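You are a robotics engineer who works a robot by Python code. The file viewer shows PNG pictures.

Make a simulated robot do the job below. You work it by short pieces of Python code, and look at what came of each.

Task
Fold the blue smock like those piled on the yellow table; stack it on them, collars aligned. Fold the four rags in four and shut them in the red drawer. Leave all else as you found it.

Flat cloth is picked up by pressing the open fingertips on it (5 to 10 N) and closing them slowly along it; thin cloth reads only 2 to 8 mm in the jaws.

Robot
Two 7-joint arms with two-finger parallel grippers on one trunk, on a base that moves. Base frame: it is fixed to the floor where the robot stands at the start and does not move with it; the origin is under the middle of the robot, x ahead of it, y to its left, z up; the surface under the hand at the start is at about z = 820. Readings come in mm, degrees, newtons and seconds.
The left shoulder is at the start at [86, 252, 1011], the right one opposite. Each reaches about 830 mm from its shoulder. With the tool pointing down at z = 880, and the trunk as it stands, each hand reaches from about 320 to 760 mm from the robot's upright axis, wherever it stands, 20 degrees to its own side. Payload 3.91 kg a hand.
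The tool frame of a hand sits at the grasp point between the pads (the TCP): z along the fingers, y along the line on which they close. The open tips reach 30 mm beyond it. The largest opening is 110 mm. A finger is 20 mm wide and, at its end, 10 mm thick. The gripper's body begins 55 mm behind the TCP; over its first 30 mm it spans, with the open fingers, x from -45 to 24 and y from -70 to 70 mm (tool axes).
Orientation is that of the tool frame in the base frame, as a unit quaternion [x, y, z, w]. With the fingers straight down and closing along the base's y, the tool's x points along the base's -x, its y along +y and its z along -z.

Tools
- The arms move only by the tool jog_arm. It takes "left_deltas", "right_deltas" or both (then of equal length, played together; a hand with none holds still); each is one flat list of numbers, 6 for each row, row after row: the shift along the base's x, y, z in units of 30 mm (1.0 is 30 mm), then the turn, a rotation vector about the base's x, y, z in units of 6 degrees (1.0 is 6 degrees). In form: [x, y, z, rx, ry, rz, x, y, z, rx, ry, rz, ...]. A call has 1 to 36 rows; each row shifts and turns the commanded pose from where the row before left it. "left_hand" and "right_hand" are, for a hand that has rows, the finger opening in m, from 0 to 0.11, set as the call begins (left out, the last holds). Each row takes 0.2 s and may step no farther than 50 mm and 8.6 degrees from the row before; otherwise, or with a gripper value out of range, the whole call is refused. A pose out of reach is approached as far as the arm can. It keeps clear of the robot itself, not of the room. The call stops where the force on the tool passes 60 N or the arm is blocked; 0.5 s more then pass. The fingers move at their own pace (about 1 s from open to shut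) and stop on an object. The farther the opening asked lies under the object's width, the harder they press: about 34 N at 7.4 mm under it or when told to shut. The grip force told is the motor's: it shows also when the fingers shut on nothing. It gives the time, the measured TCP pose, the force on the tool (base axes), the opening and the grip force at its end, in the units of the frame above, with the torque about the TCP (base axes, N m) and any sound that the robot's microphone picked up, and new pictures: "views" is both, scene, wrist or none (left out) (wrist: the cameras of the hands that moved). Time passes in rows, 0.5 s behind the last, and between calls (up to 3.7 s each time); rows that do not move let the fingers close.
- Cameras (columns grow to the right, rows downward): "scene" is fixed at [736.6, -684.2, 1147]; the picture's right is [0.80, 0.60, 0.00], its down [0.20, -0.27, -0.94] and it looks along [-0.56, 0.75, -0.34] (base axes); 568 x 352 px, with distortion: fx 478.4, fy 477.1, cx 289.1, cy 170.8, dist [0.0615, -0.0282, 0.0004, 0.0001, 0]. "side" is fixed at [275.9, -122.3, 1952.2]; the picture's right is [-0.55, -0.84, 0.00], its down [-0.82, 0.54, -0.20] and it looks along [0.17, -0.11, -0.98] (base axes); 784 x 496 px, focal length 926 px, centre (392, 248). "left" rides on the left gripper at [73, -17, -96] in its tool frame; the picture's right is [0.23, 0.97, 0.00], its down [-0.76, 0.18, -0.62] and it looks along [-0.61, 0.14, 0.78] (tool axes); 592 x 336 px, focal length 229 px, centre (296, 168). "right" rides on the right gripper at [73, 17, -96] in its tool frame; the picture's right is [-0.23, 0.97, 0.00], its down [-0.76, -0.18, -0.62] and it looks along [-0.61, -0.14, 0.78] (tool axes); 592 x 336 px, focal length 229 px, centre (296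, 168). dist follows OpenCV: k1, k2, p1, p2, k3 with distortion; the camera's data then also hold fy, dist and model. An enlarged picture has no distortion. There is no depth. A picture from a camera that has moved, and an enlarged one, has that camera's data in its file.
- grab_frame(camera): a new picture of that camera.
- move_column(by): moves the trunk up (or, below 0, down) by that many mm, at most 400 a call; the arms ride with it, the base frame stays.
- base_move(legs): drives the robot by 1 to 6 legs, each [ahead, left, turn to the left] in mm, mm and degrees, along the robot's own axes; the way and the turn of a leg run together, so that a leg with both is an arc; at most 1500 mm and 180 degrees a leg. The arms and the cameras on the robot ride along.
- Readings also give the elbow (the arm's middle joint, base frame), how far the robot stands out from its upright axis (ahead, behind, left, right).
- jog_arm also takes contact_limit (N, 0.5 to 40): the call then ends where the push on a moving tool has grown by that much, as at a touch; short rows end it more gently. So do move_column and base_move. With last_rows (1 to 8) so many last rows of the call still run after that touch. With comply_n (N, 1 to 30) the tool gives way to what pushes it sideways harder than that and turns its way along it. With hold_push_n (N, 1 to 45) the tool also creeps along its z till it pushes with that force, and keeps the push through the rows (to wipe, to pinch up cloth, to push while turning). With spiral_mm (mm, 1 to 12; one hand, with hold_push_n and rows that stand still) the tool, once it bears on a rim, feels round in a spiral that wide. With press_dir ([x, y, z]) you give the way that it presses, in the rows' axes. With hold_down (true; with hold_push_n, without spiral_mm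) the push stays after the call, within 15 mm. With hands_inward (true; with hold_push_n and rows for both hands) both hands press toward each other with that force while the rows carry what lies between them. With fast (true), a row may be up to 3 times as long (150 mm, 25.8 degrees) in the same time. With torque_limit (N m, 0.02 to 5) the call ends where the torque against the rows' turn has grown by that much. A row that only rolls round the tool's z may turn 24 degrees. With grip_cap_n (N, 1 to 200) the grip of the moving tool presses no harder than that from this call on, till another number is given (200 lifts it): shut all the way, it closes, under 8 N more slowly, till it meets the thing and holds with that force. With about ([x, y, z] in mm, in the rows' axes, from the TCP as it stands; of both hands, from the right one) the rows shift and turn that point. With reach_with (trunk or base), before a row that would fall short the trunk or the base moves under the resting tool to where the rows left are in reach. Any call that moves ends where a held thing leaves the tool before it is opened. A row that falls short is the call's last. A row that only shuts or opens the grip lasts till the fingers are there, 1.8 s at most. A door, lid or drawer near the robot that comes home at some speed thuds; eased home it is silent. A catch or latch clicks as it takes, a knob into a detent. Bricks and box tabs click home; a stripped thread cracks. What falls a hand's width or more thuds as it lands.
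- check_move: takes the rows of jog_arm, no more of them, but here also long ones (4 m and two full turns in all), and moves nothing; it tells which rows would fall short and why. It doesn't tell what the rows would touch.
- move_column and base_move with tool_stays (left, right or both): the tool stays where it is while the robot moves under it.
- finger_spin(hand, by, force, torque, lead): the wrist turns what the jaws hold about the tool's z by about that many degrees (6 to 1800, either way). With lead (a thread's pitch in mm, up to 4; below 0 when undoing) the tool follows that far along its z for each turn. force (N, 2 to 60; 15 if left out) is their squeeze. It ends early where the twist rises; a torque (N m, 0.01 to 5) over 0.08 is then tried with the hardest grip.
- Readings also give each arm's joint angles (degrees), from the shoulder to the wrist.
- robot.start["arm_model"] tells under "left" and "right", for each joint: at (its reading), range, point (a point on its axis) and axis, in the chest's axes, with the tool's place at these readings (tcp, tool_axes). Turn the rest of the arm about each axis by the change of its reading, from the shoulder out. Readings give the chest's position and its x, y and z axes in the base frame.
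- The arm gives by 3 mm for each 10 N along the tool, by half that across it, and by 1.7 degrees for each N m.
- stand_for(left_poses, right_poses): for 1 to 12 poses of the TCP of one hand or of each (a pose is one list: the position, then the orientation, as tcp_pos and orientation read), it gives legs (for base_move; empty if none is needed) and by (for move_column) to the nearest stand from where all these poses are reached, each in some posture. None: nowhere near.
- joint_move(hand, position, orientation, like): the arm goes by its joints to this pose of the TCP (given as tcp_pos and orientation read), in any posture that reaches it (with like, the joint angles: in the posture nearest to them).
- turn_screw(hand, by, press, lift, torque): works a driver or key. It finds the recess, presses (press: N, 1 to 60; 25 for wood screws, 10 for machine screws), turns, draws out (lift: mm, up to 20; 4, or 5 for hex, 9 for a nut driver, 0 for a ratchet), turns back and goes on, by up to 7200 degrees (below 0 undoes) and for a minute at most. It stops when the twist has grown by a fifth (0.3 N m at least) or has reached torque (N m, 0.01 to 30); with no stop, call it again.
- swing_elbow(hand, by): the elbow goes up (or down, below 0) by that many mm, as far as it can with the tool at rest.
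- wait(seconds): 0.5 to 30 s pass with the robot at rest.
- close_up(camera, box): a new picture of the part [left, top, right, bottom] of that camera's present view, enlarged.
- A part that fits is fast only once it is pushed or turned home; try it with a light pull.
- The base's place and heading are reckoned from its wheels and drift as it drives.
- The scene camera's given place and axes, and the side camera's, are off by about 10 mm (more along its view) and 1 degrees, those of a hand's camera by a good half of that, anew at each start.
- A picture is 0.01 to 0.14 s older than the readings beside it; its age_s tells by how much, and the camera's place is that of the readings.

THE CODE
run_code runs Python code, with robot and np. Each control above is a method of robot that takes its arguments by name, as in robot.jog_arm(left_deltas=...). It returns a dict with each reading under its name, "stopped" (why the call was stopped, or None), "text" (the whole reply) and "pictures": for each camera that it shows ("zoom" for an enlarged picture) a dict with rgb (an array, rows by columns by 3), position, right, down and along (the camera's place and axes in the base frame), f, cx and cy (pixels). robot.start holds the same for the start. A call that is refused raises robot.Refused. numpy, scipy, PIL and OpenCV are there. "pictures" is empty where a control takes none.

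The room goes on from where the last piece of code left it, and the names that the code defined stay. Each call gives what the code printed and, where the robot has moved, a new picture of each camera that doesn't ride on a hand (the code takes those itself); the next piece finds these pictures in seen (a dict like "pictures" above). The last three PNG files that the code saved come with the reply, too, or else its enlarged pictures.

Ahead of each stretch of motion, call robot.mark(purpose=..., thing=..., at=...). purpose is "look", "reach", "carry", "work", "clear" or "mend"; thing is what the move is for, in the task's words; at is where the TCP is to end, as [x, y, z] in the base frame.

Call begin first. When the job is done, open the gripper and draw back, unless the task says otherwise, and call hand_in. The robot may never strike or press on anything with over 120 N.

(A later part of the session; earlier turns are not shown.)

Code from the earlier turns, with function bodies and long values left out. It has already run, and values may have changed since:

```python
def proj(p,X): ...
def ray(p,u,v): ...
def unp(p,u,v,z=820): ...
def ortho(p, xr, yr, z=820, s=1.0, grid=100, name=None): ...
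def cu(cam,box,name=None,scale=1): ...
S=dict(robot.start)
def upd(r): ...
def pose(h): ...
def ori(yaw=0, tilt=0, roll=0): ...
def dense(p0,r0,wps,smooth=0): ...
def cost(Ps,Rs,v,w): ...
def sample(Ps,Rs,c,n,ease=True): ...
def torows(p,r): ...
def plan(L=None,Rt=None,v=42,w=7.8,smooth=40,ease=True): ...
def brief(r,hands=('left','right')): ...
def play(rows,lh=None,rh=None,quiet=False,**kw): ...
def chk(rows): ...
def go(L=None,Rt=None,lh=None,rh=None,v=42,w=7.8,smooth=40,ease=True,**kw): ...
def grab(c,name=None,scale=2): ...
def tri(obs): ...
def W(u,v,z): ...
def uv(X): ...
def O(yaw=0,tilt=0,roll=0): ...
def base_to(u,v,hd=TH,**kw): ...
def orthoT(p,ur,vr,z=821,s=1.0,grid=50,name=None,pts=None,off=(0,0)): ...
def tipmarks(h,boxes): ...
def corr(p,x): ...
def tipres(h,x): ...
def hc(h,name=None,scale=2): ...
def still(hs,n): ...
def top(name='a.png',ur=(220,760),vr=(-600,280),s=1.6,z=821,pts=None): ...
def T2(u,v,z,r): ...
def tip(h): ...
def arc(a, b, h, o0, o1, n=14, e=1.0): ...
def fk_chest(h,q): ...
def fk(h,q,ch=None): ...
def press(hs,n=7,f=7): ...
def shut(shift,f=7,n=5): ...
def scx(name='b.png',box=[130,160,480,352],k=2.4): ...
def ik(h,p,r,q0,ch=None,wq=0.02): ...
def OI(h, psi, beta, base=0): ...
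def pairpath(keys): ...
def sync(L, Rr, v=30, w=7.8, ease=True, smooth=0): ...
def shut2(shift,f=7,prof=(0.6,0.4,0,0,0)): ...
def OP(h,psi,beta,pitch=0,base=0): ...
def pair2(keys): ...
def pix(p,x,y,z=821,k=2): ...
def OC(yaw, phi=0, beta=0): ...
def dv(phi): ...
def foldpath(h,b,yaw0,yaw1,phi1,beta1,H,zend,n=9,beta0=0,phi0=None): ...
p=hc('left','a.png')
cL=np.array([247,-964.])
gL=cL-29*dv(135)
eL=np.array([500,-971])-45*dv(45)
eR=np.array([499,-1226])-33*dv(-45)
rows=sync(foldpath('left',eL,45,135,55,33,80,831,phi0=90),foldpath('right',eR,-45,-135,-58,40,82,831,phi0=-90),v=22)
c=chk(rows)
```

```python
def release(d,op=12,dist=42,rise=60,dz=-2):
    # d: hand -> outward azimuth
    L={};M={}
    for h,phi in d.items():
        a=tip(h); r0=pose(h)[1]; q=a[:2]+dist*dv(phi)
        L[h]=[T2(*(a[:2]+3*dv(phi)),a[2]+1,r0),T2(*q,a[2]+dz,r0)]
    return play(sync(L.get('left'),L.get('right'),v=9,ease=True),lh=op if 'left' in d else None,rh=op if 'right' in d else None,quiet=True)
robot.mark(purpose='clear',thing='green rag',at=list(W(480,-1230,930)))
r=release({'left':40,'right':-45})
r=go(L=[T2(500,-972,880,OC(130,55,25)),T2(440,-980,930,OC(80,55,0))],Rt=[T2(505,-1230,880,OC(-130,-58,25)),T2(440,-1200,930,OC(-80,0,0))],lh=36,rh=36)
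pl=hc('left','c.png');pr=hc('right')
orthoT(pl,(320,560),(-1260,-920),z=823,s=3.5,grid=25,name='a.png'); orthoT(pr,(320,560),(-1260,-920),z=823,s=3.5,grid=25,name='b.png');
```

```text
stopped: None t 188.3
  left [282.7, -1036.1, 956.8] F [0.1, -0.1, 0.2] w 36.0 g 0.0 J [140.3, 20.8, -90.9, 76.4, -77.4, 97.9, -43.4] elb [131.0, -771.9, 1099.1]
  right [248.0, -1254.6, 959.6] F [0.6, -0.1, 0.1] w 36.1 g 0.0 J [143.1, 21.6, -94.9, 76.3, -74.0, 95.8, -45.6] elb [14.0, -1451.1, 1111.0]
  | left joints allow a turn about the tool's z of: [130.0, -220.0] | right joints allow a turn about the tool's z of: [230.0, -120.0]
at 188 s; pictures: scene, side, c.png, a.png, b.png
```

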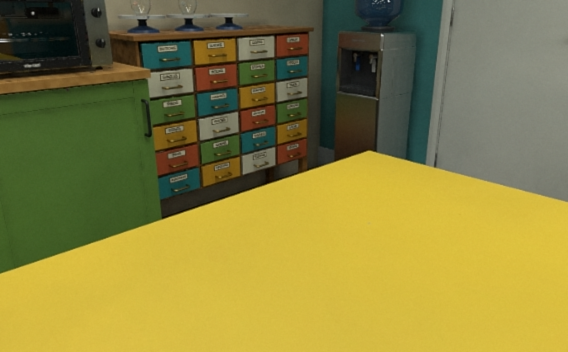

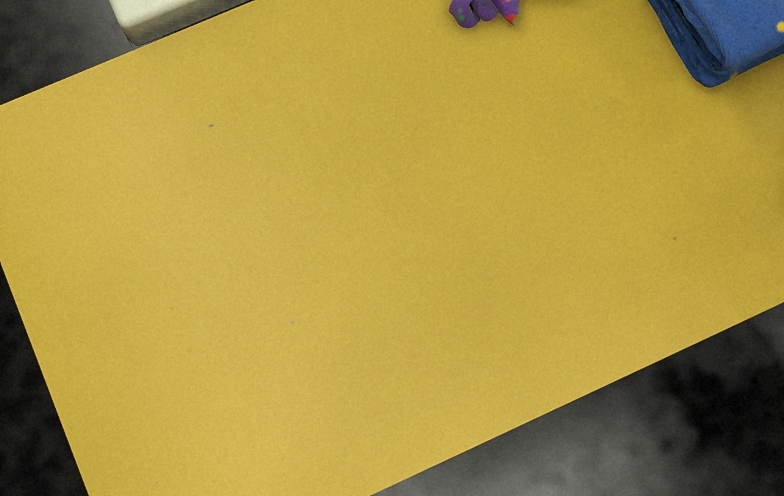

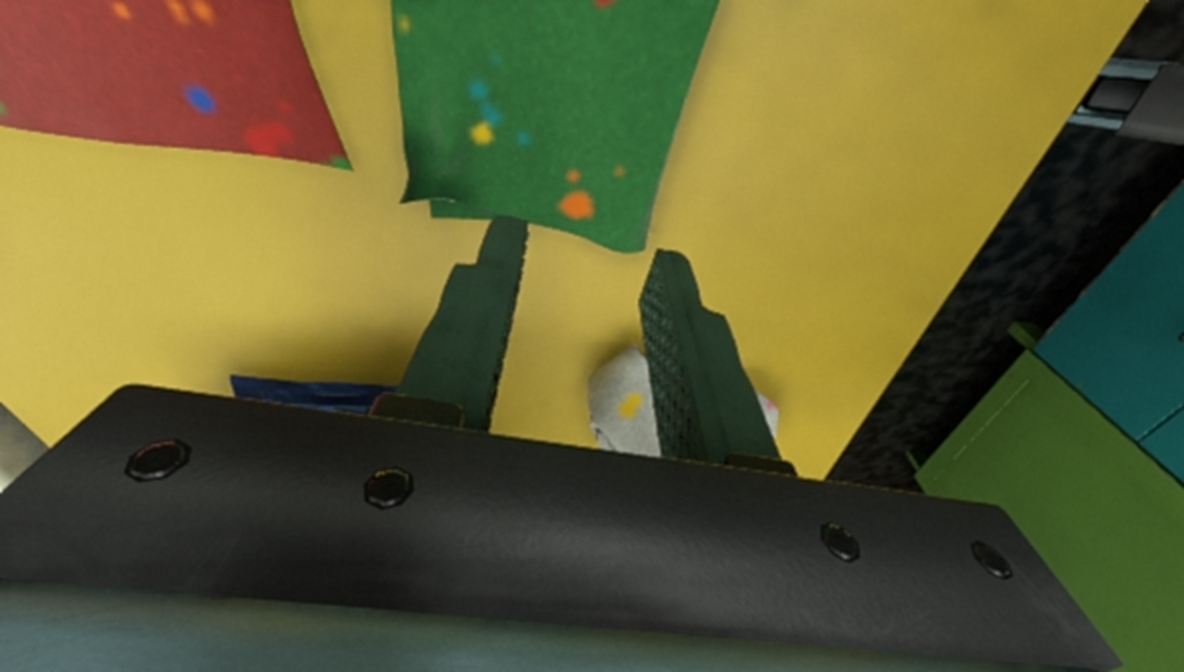

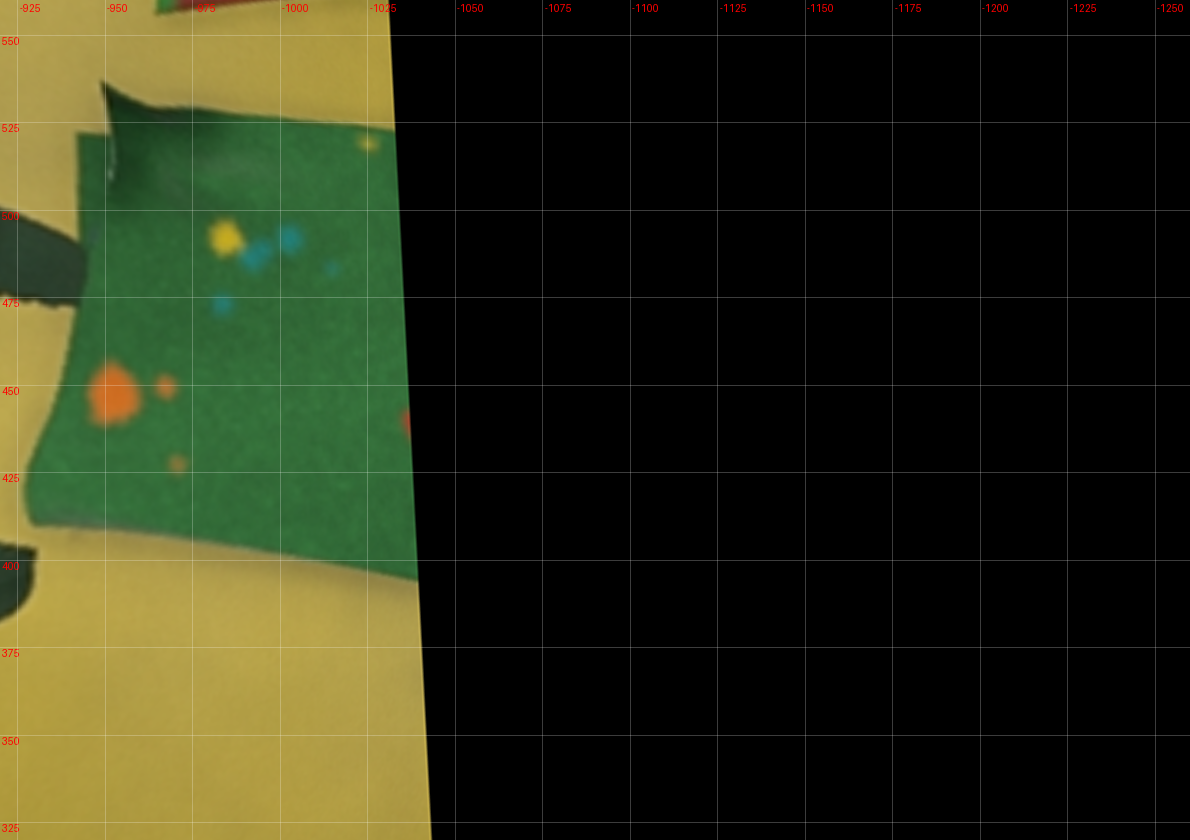

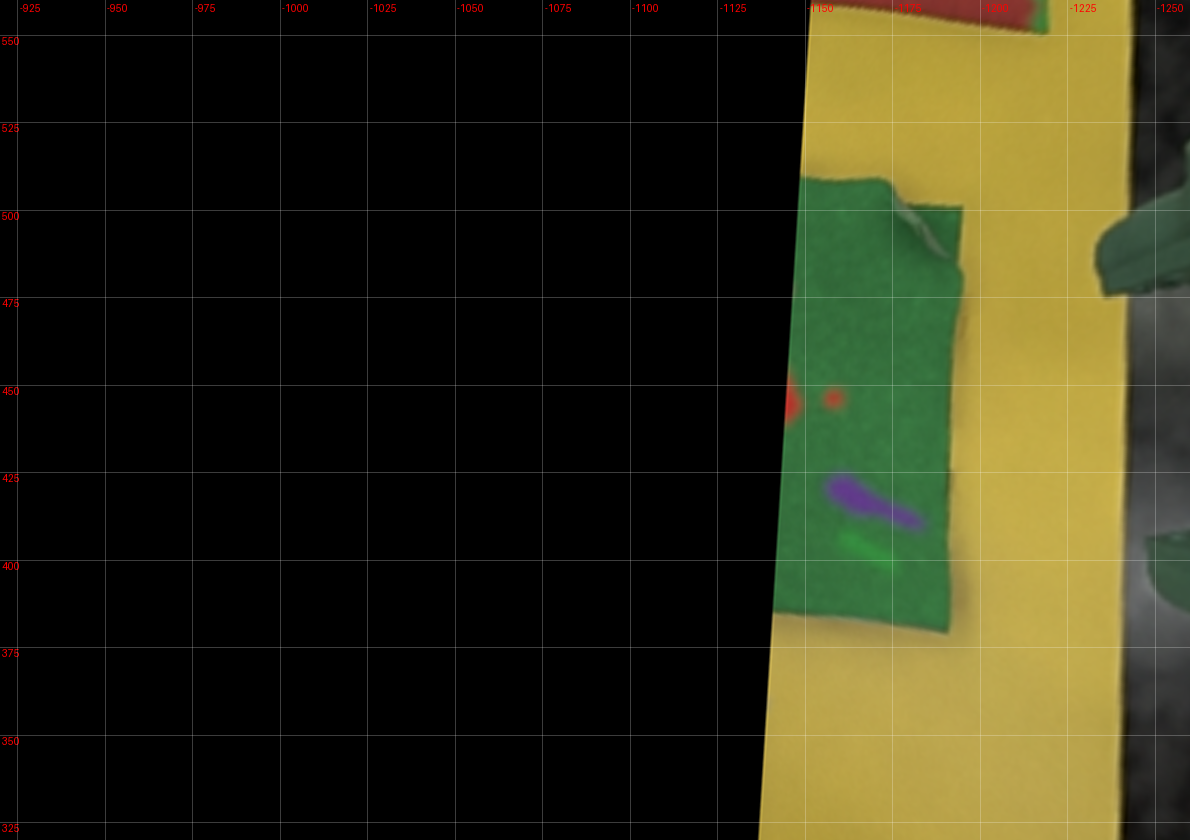

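```python
HIST=[]
_hc=hc
def hc(h,name=None,scale=2):
    p=_hc(h,name,scale); HIST.append((h,dict(S),p)); return p
for tl in(28,32,36):
    print(tl,end=' '); c=chk(plan(L=[T2(670,-999,880,O(0,tl)),T2(670,-999,822,O(0,tl))],Rt=[T2(667,-1197,880,O(0,tl)),T2(667,-1197,822,O(0,tl))]))
    if 'every row' in c['text']: break
TL=tl
robot.mark(purpose='reach',thing='red rag',at=list(W(655,-1197,850)))
r=go(L=[T2(640,-999,905,O(0,TL))],Rt=[T2(637,-1197,905,O(0,TL))])
pl=hc('left','c.png');pr=hc('right')
orthoT(pl,(530,850),(-1260,-920),z=821,s=3.2,grid=25,name='a.png'); orthoT(pr,(530,850),(-1260,-920),z=821,s=3.2,grid=25,name='b.png');
```

```text
28 left hand would fall short: row 11, 12 (row 11: the arm is stretched; short by 6.0 mm and 2.0 degrees; the last pose is in reach with the trunk moved by -50.0 mm; with reach_with the robot looks for a place from which the rows are in reach)
32 every row is in reach
stopped: None t 191.1
  left [459.8, -1084.6, 930.5] F [-0.3, -0.3, 0.1] w 36.0 g 0.2 J [134.9, 6.0, -96.1, 45.4, -100.8, 69.2, -137.1] elb [136.0, -859.0, 1068.0]
  right [425.8, -1279.3, 929.6] F [-1.8, 0.6, -1.1] w 36.1 g 0.3 J [135.8, 10.3, -97.8, 49.9, -98.8, 67.8, -138.0] elb [46.1, -1391.0, 1072.1]
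  | left joints allow a turn about the tool's z of: [30.0, -310.0] | right joints allow a turn about the tool's z of: [310.0, -30.0]
at 191 s; pictures: scene, side, c.png, a.png, b.png
```

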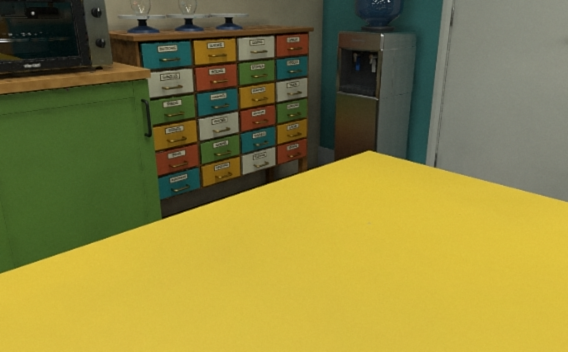

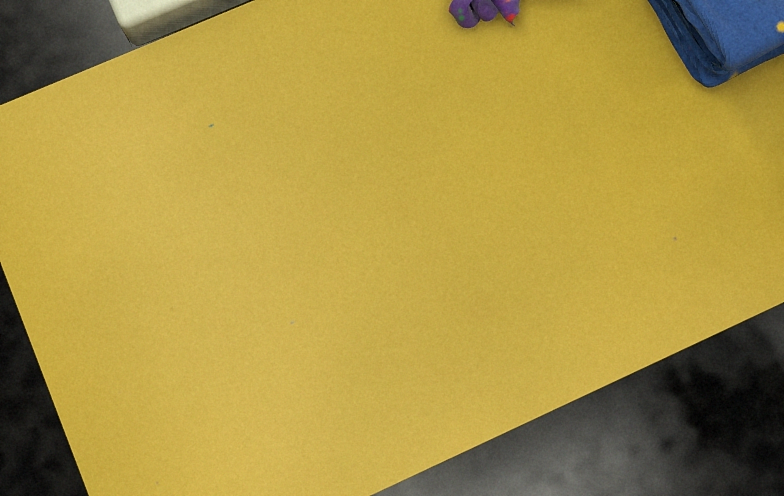

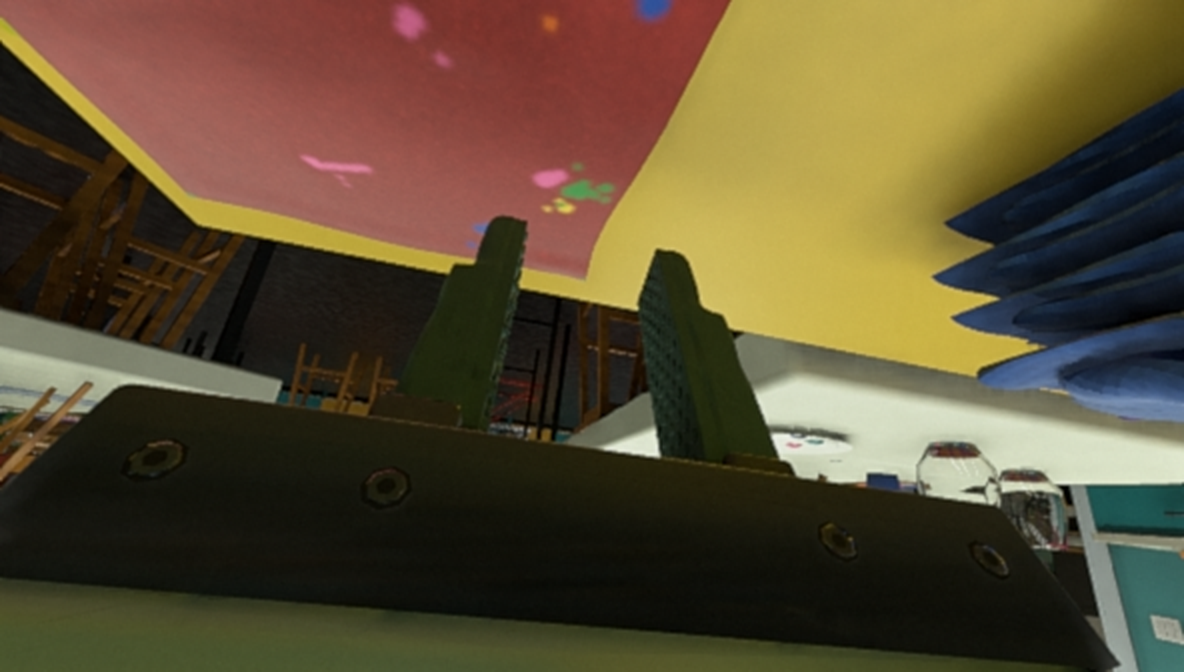

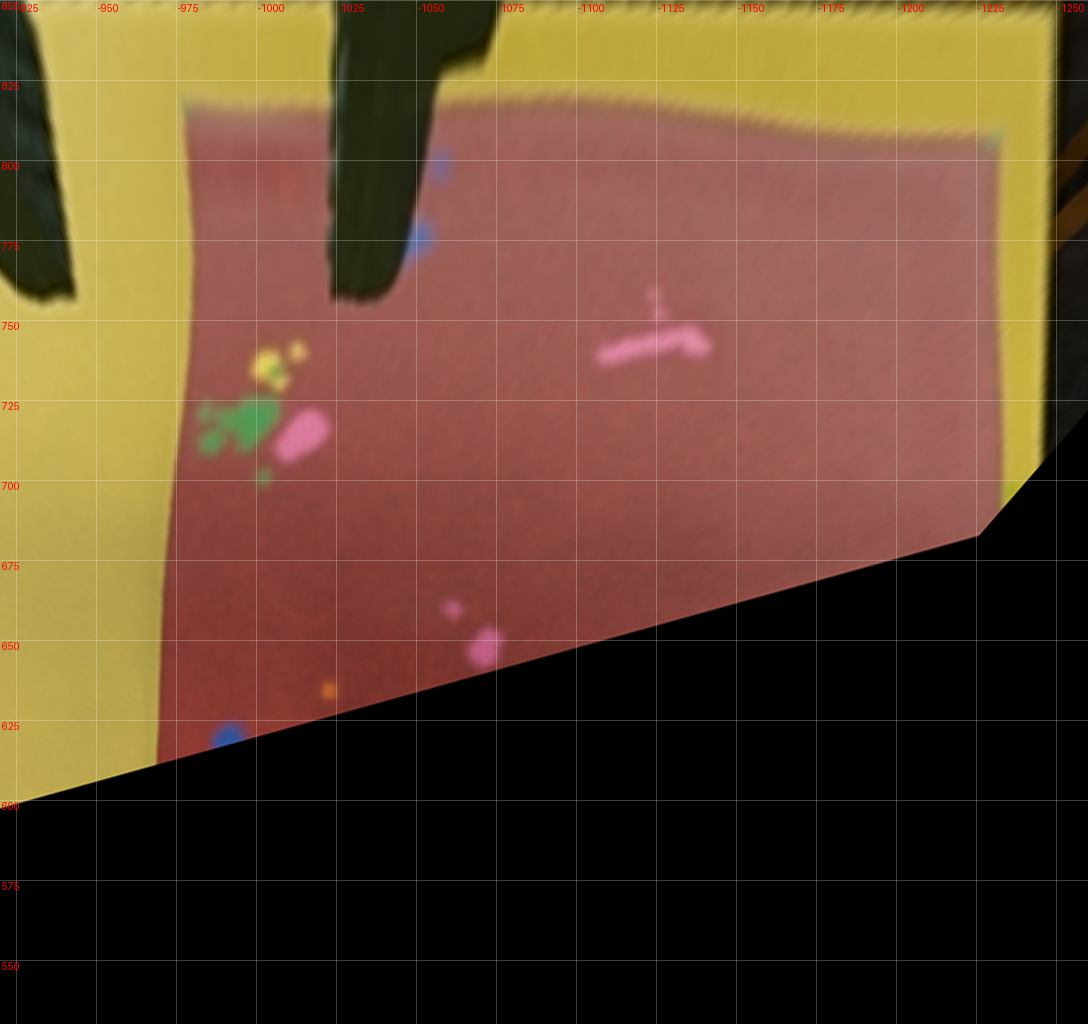

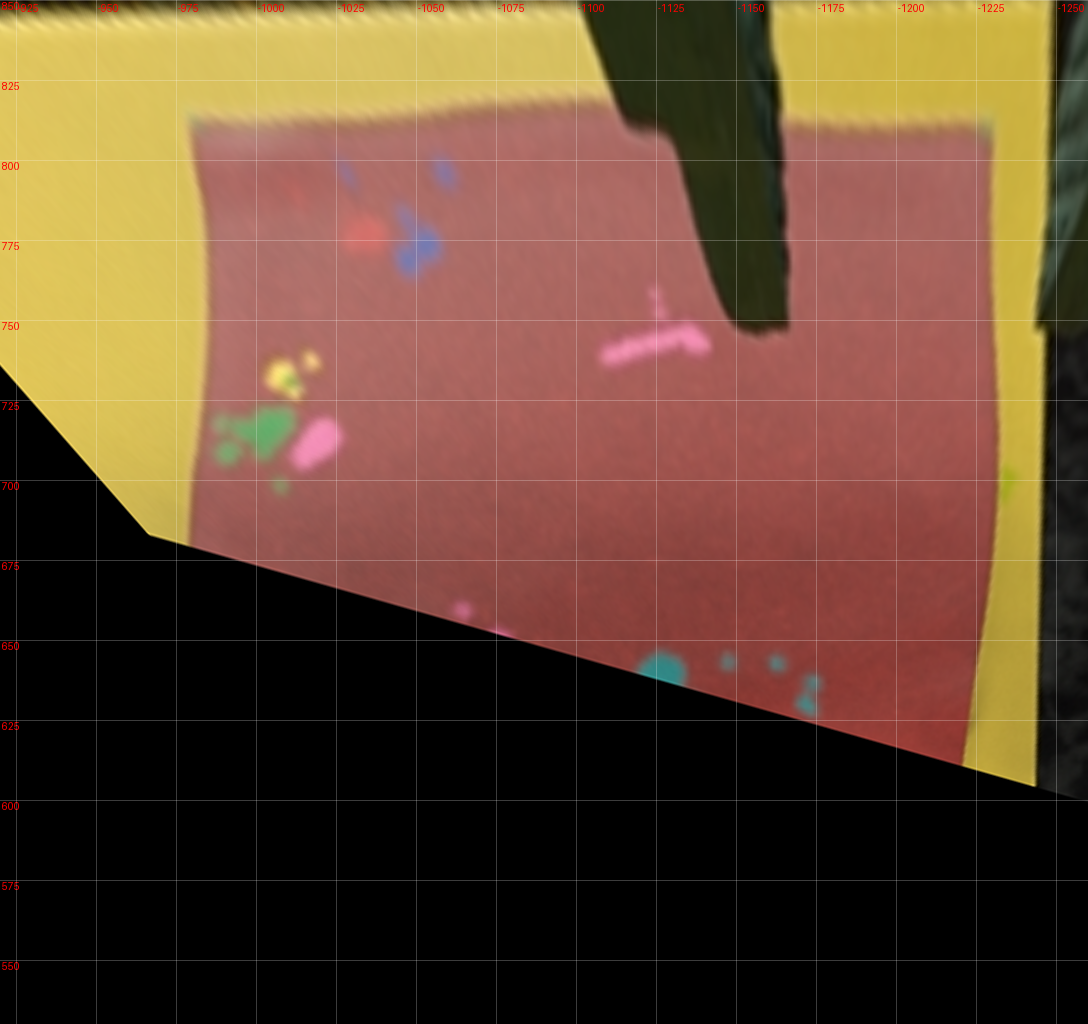

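```python
print(tip('left'),tip('right'))
pl=hc('left','l.png'); pr=hc('right','r.png'); scx('s.png')
```

```text
[ 639.65 -999.16  905.02] [  636.48 -1196.8    904.1 ]
at 191 s; pictures: l.png, r.png, s.png
```

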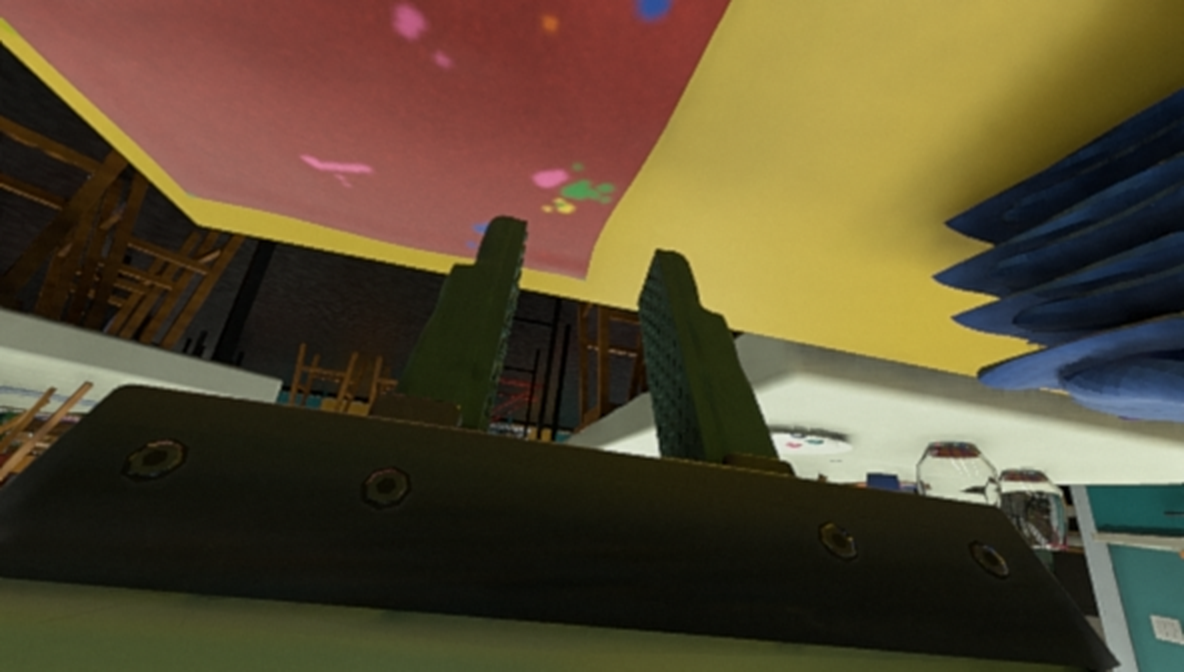

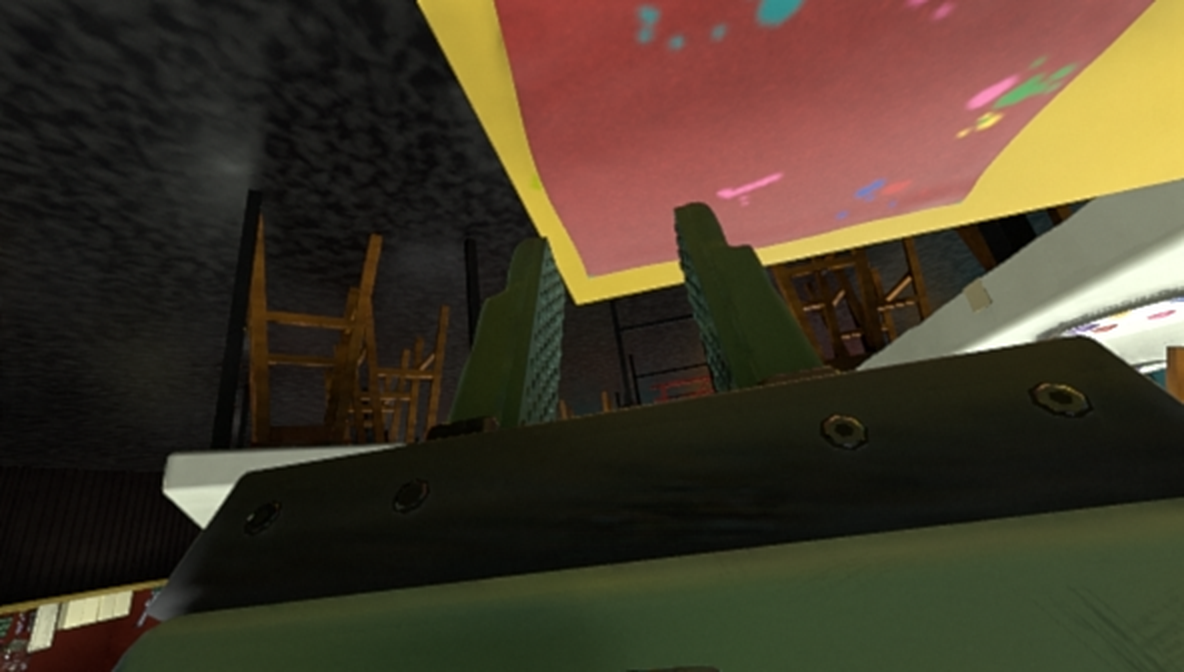

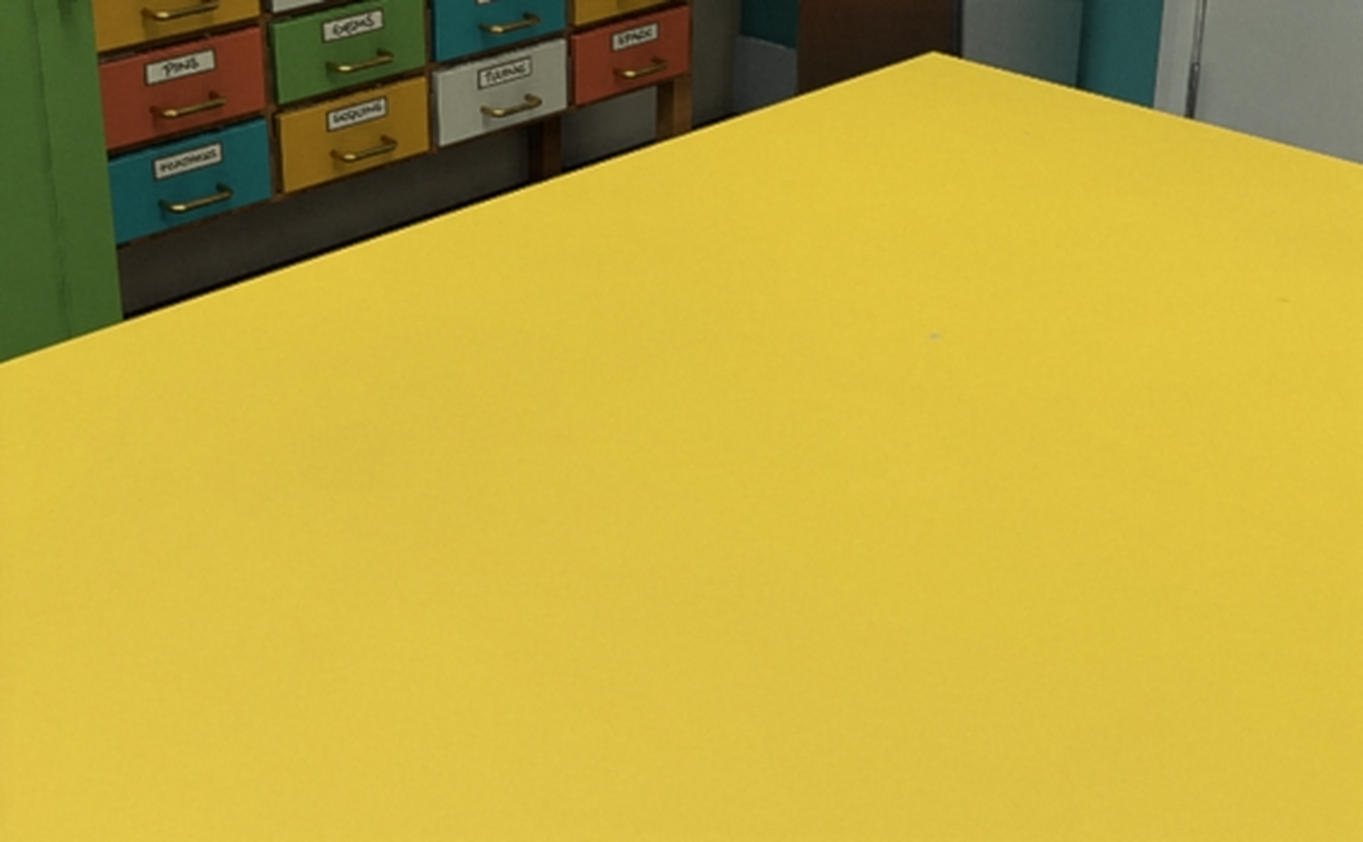

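```python
print({k:v for k,v in S.items() if k not in('text',)})
for TLx in (25,32,38):
  for uu in (680,694):
    print(TLx,uu); rows=plan([T2(uu,-999,826,O(0,TLx))],[T2(uu-4,-1200,826,O(0,TLx))]); 
    a={h+'_deltas':[float(round(x,5)) for x in v[:36].ravel()] for h,v in rows.items()}
    print(robot.check_move(**a)['text'][:400])
orthoT(pl,(500,860),(-1270,-900),s=2,name='a.png'); orthoT(pr,(500,860),(-1270,-900),s=2,name='b.png')
```

```text
,  40],
        [ 29,  32,  30],
        ...,
        [140, 143, 129],
        [141, 143, 129],
        [141, 143, 130]],

       [[ 44,  46,  44],
        [ 47,  48,  47],
        [ 43,  45,  43],
        ...,
        [139, 141, 128],
        [141, 143, 129],
        [140, 143, 129]],

       ...,

       [[106, 108, 100],
        [103, 106, 103],
        [100, 105, 107],
        ...,
        [215, 187,  64],
        [215, 188,  65],
        [215, 188,  65]],

       [[ 74,  88, 114],
        [ 70,  86, 113],
        [ 71,  87, 117],
        ...,
        [215, 187,  64],
        [217, 189,  66],
        [215, 188,  65]],

       [[ 64,  85, 123],
        [ 60,  81, 120],
        [ 63,  85, 125],
        ...,
        [216, 188,  64],
        [216, 189,  65],
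        [216, 189,  66]]], shape=(352, 568, 3), dtype=uint8)}, 'right': {'position': array([ 256.8, -361.8, 1155.9]), 'right': array([ 0.23,  0.97, -0.  ]), 'down': array([ 0.76, -0.18,  0.63]), 'along': array([ 0.61, -0.15, -0.78]), 'f': 229.3, 'cx': 296.0, 'cy': 168.0, 'age_s': 0.033, 'rgb': array([[[192, 166,  64],
        [196, 170,  69],
        [196, 170,  68],
        ...,
        [142, 121,  38],
        [142, 121,  37],
        [141, 120,  37]],

       [[189, 164,  63],
        [190, 165,  65],
        [191, 166,  65],
        ...,
        [144, 123,  39],
        [143, 123,  39],
        [142, 121,  38]],

       [[186, 162,  61],
        [187, 163,  63],
        [188, 163,  63],
        ...,
        [144, 123,  39],
        [145, 124,  40],
        [144, 123,  39]],

       ...,

       [[132, 137, 118],
        [134, 136, 118],
        [134, 137, 119],
        ...,
        [ 81, 106, 111],
        [ 83, 108, 113],
        [ 88, 113, 119]],

       [[133, 136, 117],
        [133, 135, 117],
        [133, 136, 118],
        ...,
        [ 88, 113, 118],
        [ 87, 112, 118],
        [ 90, 115, 120]],

       [[134, 137, 118],
        [135, 138, 118],
        [134, 138, 119],
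        ...,
        [ 90, 115, 120],
        [ 91, 116, 123],
        [ 90, 115, 121]]], shape=(336, 592, 3), dtype=uint8)}, 'left': {'position': array([ 424.3,  -50. , 1070.1]), 'right': array([-0.22,  0.98, -0.  ]), 'down': array([0.77, 0.17, 0.62]), 'along': array([ 0.6 ,  0.13, -0.79]), 'f': 229.3, 'cx': 296.0, 'cy': 168.0, 'age_s': 0.025, 'rgb': array([[[ 70, 106, 162],
        [ 71, 108, 165],
        [ 72, 108, 164],
        ...,
        [179, 156,  48],
        [179, 157,  48],
        [180, 157,  48]],

       [[ 72, 108, 164],
        [ 71, 106, 162],
        [ 71, 107, 163],
        ...,
        [178, 156,  48],
        [178, 156,  48],
        [180, 156,  49]],

       [[ 73, 109, 165],
        [ 71, 106, 162],
        [ 70, 105, 162],
        ...,
        [177, 155,  47],
        [177, 155,  47],
        [177, 154,  47]],

       ...,

       [[ 87, 110, 112],
        [ 87, 110, 112],
        [ 87, 110, 112],
        ...,
        [157, 117,  24],
        [155, 116,  24],
        [156, 115,  24]],

       [[ 87, 111, 112],
        [ 87, 111, 112],
        [ 87, 111, 113],
        ...,
        [159, 118,  25],
        [158, 117,  25],
        [158, 116,  25]],

       [[ 89, 113, 113],
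        [ 89, 113, 113],
        [ 89, 112, 114],
        ...,
        [160, 119,  26],
        [160, 118,  27],
        [159, 118,  27]]], shape=(336, 592, 3), dtype=uint8)}, 'side': {'position': array([ 275.9, -122.3, 1952.2]), 'right': array([-0.55, -0.84,  0.  ]), 'down': array([-0.82,  0.54, -0.2 ]), 'along': array([ 0.17, -0.11, -0.98]), 'f': 925.5, 'cx': 392.0, 'cy': 248.0, 'age_s': 0.108, 'rgb': array([[[ 50,  49,  44],
        [ 49,  49,  46],
        [ 53,  53,  52],
        ...,
        [ 68,  94, 145],
        [ 61,  90, 139],
        [ 62,  91, 136]],

       [[ 46,  46,  41],
        [ 46,  49,  44],
        [ 49,  52,  49],
        ...,
        [ 62,  91, 140],
        [ 62,  90, 139],
        [ 67,  92, 142]],

       [[ 52,  49,  46],
        [ 49,  48,  45],
        [ 52,  53,  49],
        ...,
        [ 62,  91, 139],
        [ 62,  89, 139],
        [ 66,  89, 139]],

       ...,

       [[143, 174, 174],
        [139, 169, 169],
        [127, 159, 159],
        ...,
        [127, 152, 156],
        [129, 157, 160],
        [134, 163, 167]],

       [[138, 169, 169],
        [129, 157, 161],
        [120, 147, 150],
        ...,
        [131, 159, 163],
        [137, 165, 169],
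        [141, 171, 175]],

       [[128, 162, 166],
        [118, 151, 155],
        [110, 143, 146],
        ...,
        [138, 166, 172],
        [145, 174, 177],
        [158, 188, 188]]], shape=(496, 784, 3), dtype=uint8)}}, 'arm_model': {'left': {'at': [139.47, 5.52, -81.97, 81.67, -76.74, 100.98, -101.91], 'range': [[-66.0, 170.0], [-23.0, 147.0], [-147.0, 147.0], [2.0, 144.0], [-164.0, 164.0], [-115.0, 115.0], [-172.0, 172.0]], 'point': [[20.0, 182.0, 0.0], [20.0, 252.0, 0.0], [84.6, 261.6, 75.5], [233.9, 254.5, 256.7], [258.2, 167.1, 305.1], [268.7, -33.7, 361.7], [300.2, -33.9, 316.6]], 'axis': [[0.0, -1.0, 0.0], [-0.76, 0.0, 0.6499], [-0.6468, -0.0962, -0.7565], [0.7613, -0.139, -0.6333], [-0.05, 0.9612, -0.2711], [0.8038, 0.1998, 0.5604], [-0.5725, 0.0034, 0.8199]], 'slides': [False, False, False, False, False, False, False], 'tcp': [377.5, -34.3, 205.9], 'tool_axes': [[-0.8199, 0.0067, -0.5725], [0.0074, 1.0, 0.0011], [0.5725, -0.0034, -0.8199]]}, 'right': {'at': [49.67, 120.87, 15.5, 121.82, -48.03, 97.64, -144.9], 'range': [[-66.0, 170.0], [-23.0, 147.0], [-147.0, 147.0], [2.0, 144.0], [-164.0, 164.0], [-115.0, 115.0], [-172.0, 172.0]], 'point': [[20.0, -182.0, 0.0], [20.0, -252.0, 0.0], [-19.0, -337.7, 33.2], [-96.7, -533.5, 137.0], [-41.8, -497.3, 216.0], [80.9, -378.5, 336.1], [112.7, -378.7, 291.2]], 'axis': [[0.0, -1.0, 0.0], [-0.6472, 0.0, -0.7623], [-0.3911, -0.8583, 0.3321], [-0.8035, 0.4944, 0.3317], [0.5876, 0.569, 0.5753], [-0.4662, 0.8192, -0.3341], [0.5773, -0.0045, -0.8165]], 'slides': [False, False, False, False, False, False, False], 'tcp': [190.6, -379.3, 181.0], 'tool_axes': [[-0.8165, 0.0018, -0.5773], [0.004, 1.0, -0.0026], [0.5773, -0.0045, -0.8165]]}}, "right joints allow a turn about the tool's z of": [310.0, -30.0], "left joints allow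 a turn about the tool's z of": [30.0, -310.0], 'left_mean force': [-0.61, 0.29, 9.09], 'right_mean force': [-0.7, -0.02, 6.67], 'right hand out of reach, approached as far as the arm can': 'row 6 (row 6: the arm is stretched; short by 4.0 mm and 0.0 degrees)'}
25 680
left hand would fall short: row 3, 4 (row 3: the arm is stretched; short by 25.0 mm and 2.0 degrees; no clear posture reaches the last pose from here; it does with the base 100.0 mm ahead and 0.0 to the left; with reach_with the robot looks for a place from which the rows are in reach)
right hand would fall short: row 3, 4 (row 3: the arm is stretched; short by 11.0 mm and 1.0 degrees; no clear po
25 694
left hand would fall short: row 2, 3, 4 (row 2: the arm is stretched; short by 5.0 mm and 0.0 degrees; no clear posture reaches the last pose from here; it does with the base 100.0 mm ahead and 0.0 to the left; with reach_with the robot looks for a place from which the rows are in reach)
right hand would fall short: row 3, 4 (row 3: the arm is stretched; short by 26.0 mm and 2.0 degrees; no clear 
32 680
left hand would fall short: row 4 (row 4: the arm is stretched; short by 7.0 mm and 0.0 degrees; the last pose is in reach with the trunk moved by -50.0 mm; with reach_with the robot looks for a place from which the rows are in reach)
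32 694
left hand would fall short: row 3, 4 (row 3: the arm is stretched; short by 16.0 mm and 0.0 degrees; the last pose is in reach with the trunk moved by -150.0 mm; with reach_with the robot looks for a place from which the rows are in reach)
right hand would fall short: row 4 (row 4: the arm is stretched; short by 15.0 mm and 0.0 degrees; the last pose is in reach with the trunk moved by -50.0 mm; w
38 680
every row is in reach
38 694
every row is in reach
at 191 s; pictures: scene, side, a.png, b.png
```

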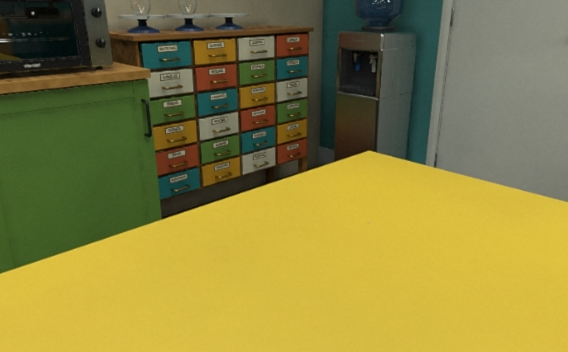

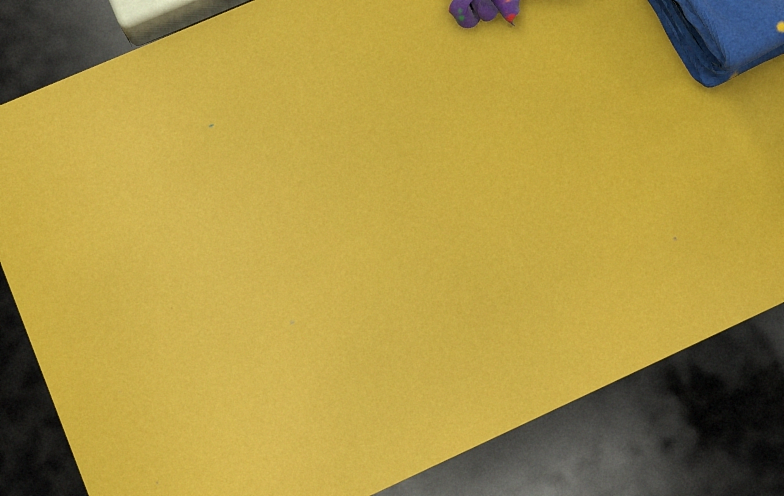

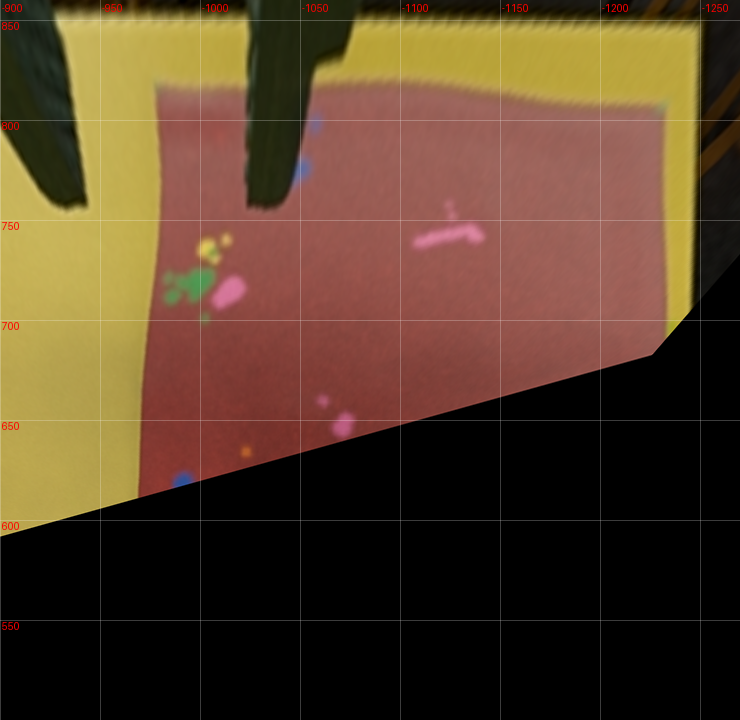

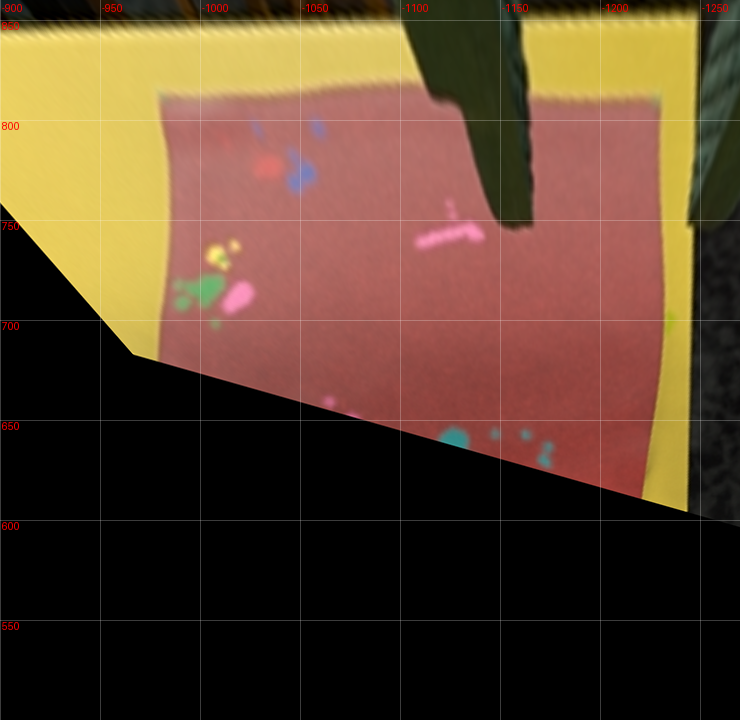

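```python
print(S['stands out'])
robot.mark(purpose='reach',thing='red rag, middles of its side edges',at=[float(x) for x in T2(691,-1002,828,O(0,30))[0]])
r=base_to(-113,-1083)
print(tip('left'),tip('right'))
rows=plan([T2(691,-1002,829,O(0,30))],[T2(687,-1201,829,O(0,30))],v=30)
c=chk(rows)
if 'every row' in c['text']:
    play(rows,lh=35,rh=35)
    print(tip('left'),tip('right'))
    pl=hc('left','l.png'); pr=hc('right','r.png')
```

```text
[800.0, 320.0, 330.0, 360.0]
stopped: None t 192.5
  left [496.9, -1085.8, 930.9] F [-0.3, -0.3, 0.3] w 36.0 g 0.0 J [134.9, 6.0, -96.1, 45.5, -100.8, 69.2, -136.9] elb [171.8, -862.0, 1068.1]
  right [463.7, -1281.0, 930.2] F [-1.8, 0.8, -0.9] w 36.1 g 0.1 J [135.8, 10.4, -97.8, 50.0, -98.8, 67.8, -137.8] elb [85.0, -1395.0, 1072.1]
[-280.0, -1049.1, -9.0] [ -112.44 -1079.99     0.  ] [800.0, 320.0, 330.0, 360.0]
[ 676.53 -994.51  905.45] [  674.23 -1192.53   904.73]
every row is in reach
stopped: None t 194.3
  left [510.7, -1096.3, 855.2] F [-0.2, -0.3, 0.3] w 36.0 g 0.0 J [127.5, 0.3, -96.8, 34.2, -101.2, 63.7, -141.8] elb [169.9, -895.0, 1025.1]
  right [476.2, -1291.6, 855.0] F [-1.6, 0.8, -0.7] w 36.1 g 0.1 J [128.8, 8.5, -99.0, 44.0, -100.2, 62.5, -140.1] elb [91.9, -1385.0, 1031.0]
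  | left joints allow a turn about the tool's z of: [30.0, -320.0] | right joints allow a turn about the tool's z of: [320.0, -30.0]
[  691.02 -1002.83   829.28] [  687.6  -1201.08   829.14]
at 194 s; pictures: scene, side, l.png, r.png
```

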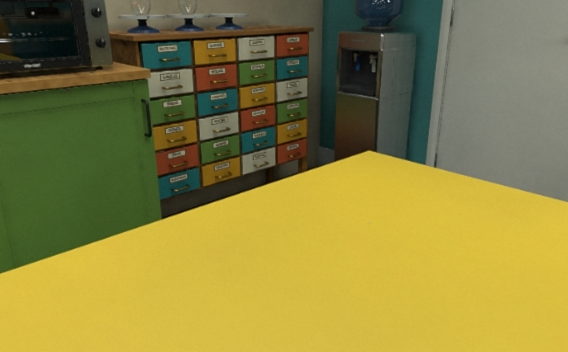

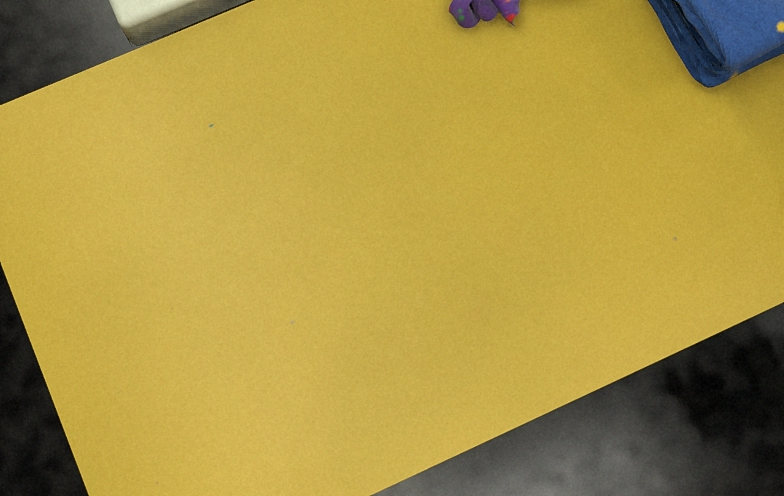

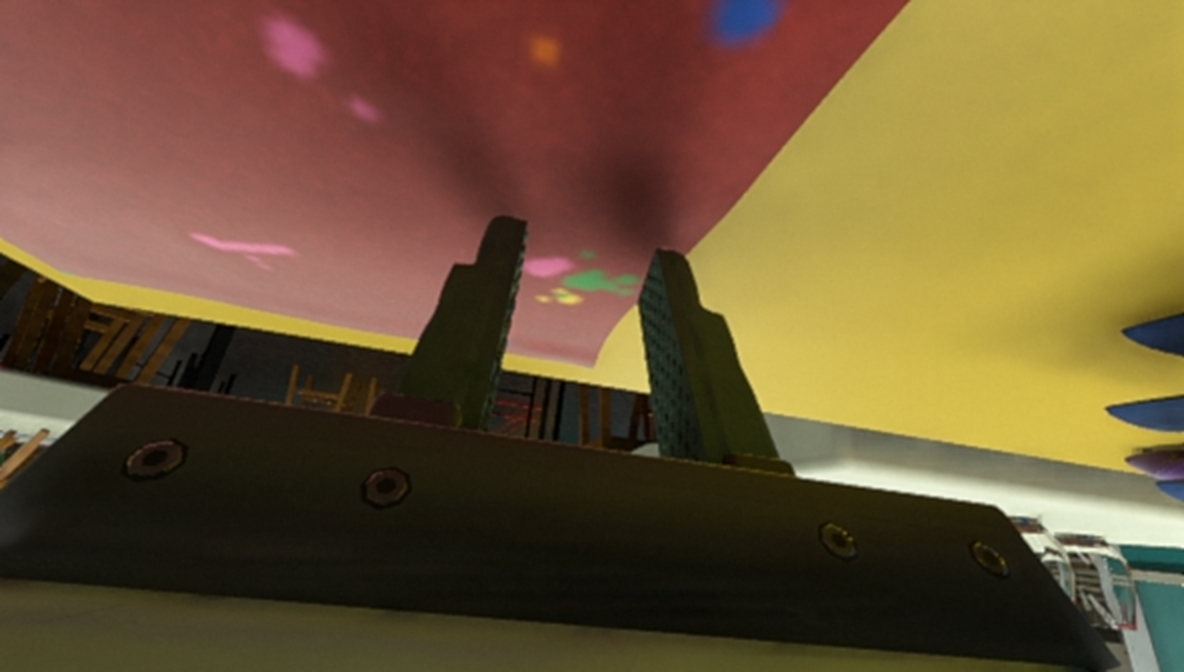

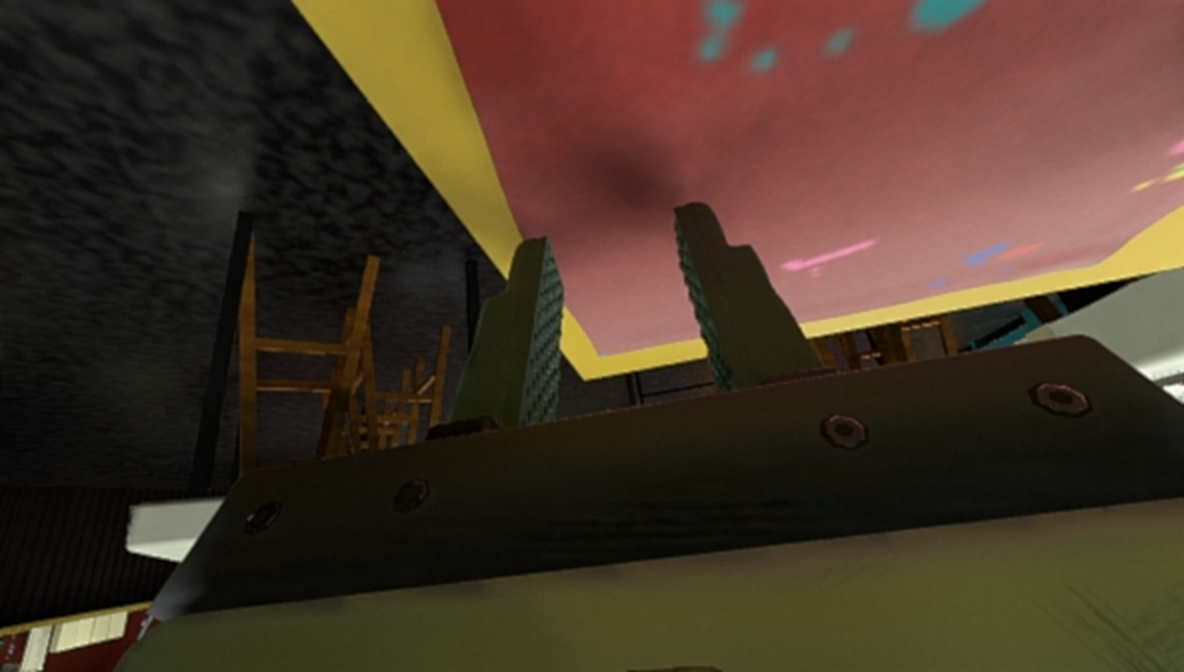

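```python
robot.mark(purpose='work',thing='pinch the red rag at both side edges',at=[float(x) for x in T2(691,-1016,825,O(0,30))[0]])
r=play(still(['left','right'],7),hold_push_n=9,press_dir=[0,0,-1])
print(tip('left'),tip('right'))
def shut3(shift,f=9,prof=(0.6,0.4,0,0,0),**kw):
    rows={h:np.array([np.r_[W(*d,0)/30*k,0,0,0] for k in prof]) for h,d in shift.items()}
    return play(rows,lh=0 if 'left' in rows else None,rh=0 if 'right' in rows else None,hold_push_n=f,**kw)
if abs(S['left_force'][2] if 'left_force' in S else 9)>4:
    r=shut3({'left':(0,-13),'right':(0,13)},9,press_dir=[0,0,-1])
print(tip('left'),tip('right'))
pl=hc('left','l.png'); pr=hc('right','r.png')
```

```text
stopped: None t 195.9
  left [510.5, -1095.5, 849.9] F [0.6, -0.1, 8.9] w 34.7 g 0.1 J [126.9, 0.4, -97.1, 34.4, -101.7, 62.9, -141.4] elb [171.0, -895.1, 1021.1]
  right [475.1, -1291.9, 849.0] F [-1.0, -0.2, 9.3] w 33.2 g 0.1 J [128.2, 8.6, -99.4, 44.4, -100.9, 61.6, -139.5] elb [92.0, -1385.9, 1028.0]
  | left joints allow a turn about the tool's z of: [30.0, -320.0] | right joints allow a turn about the tool's z of: [320.0, -30.0]
[  690.86 -1002.08   824.08] [  686.73 -1201.64   823.24]
stopped: None t 197.2
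  left [508.5, -1107.7, 849.8] F [-1.8, 1.2, 10.3] w 3.1 g 10.6 J [126.7, -2.2, -96.8, 30.9, -101.2, 62.9, -142.3] elb [165.9, -910.1, 1019.9]
  right [477.1, -1278.8, 849.0] F [-0.4, -0.6, 7.8] w 2.6 g 5.3 J [128.0, 6.2, -99.2, 41.9, -100.7, 62.2, -139.5] elb [94.9, -1372.1, 1026.9]
  | left joints allow a turn about the tool's z of: [30.0, -310.0] | right joints allow a turn about the tool's z of: [310.0, -30.0]
[  690.74 -1014.53   823.94] [  686.49 -1188.51   823.15]
at 197 s; pictures: scene, side, l.png, r.png
```

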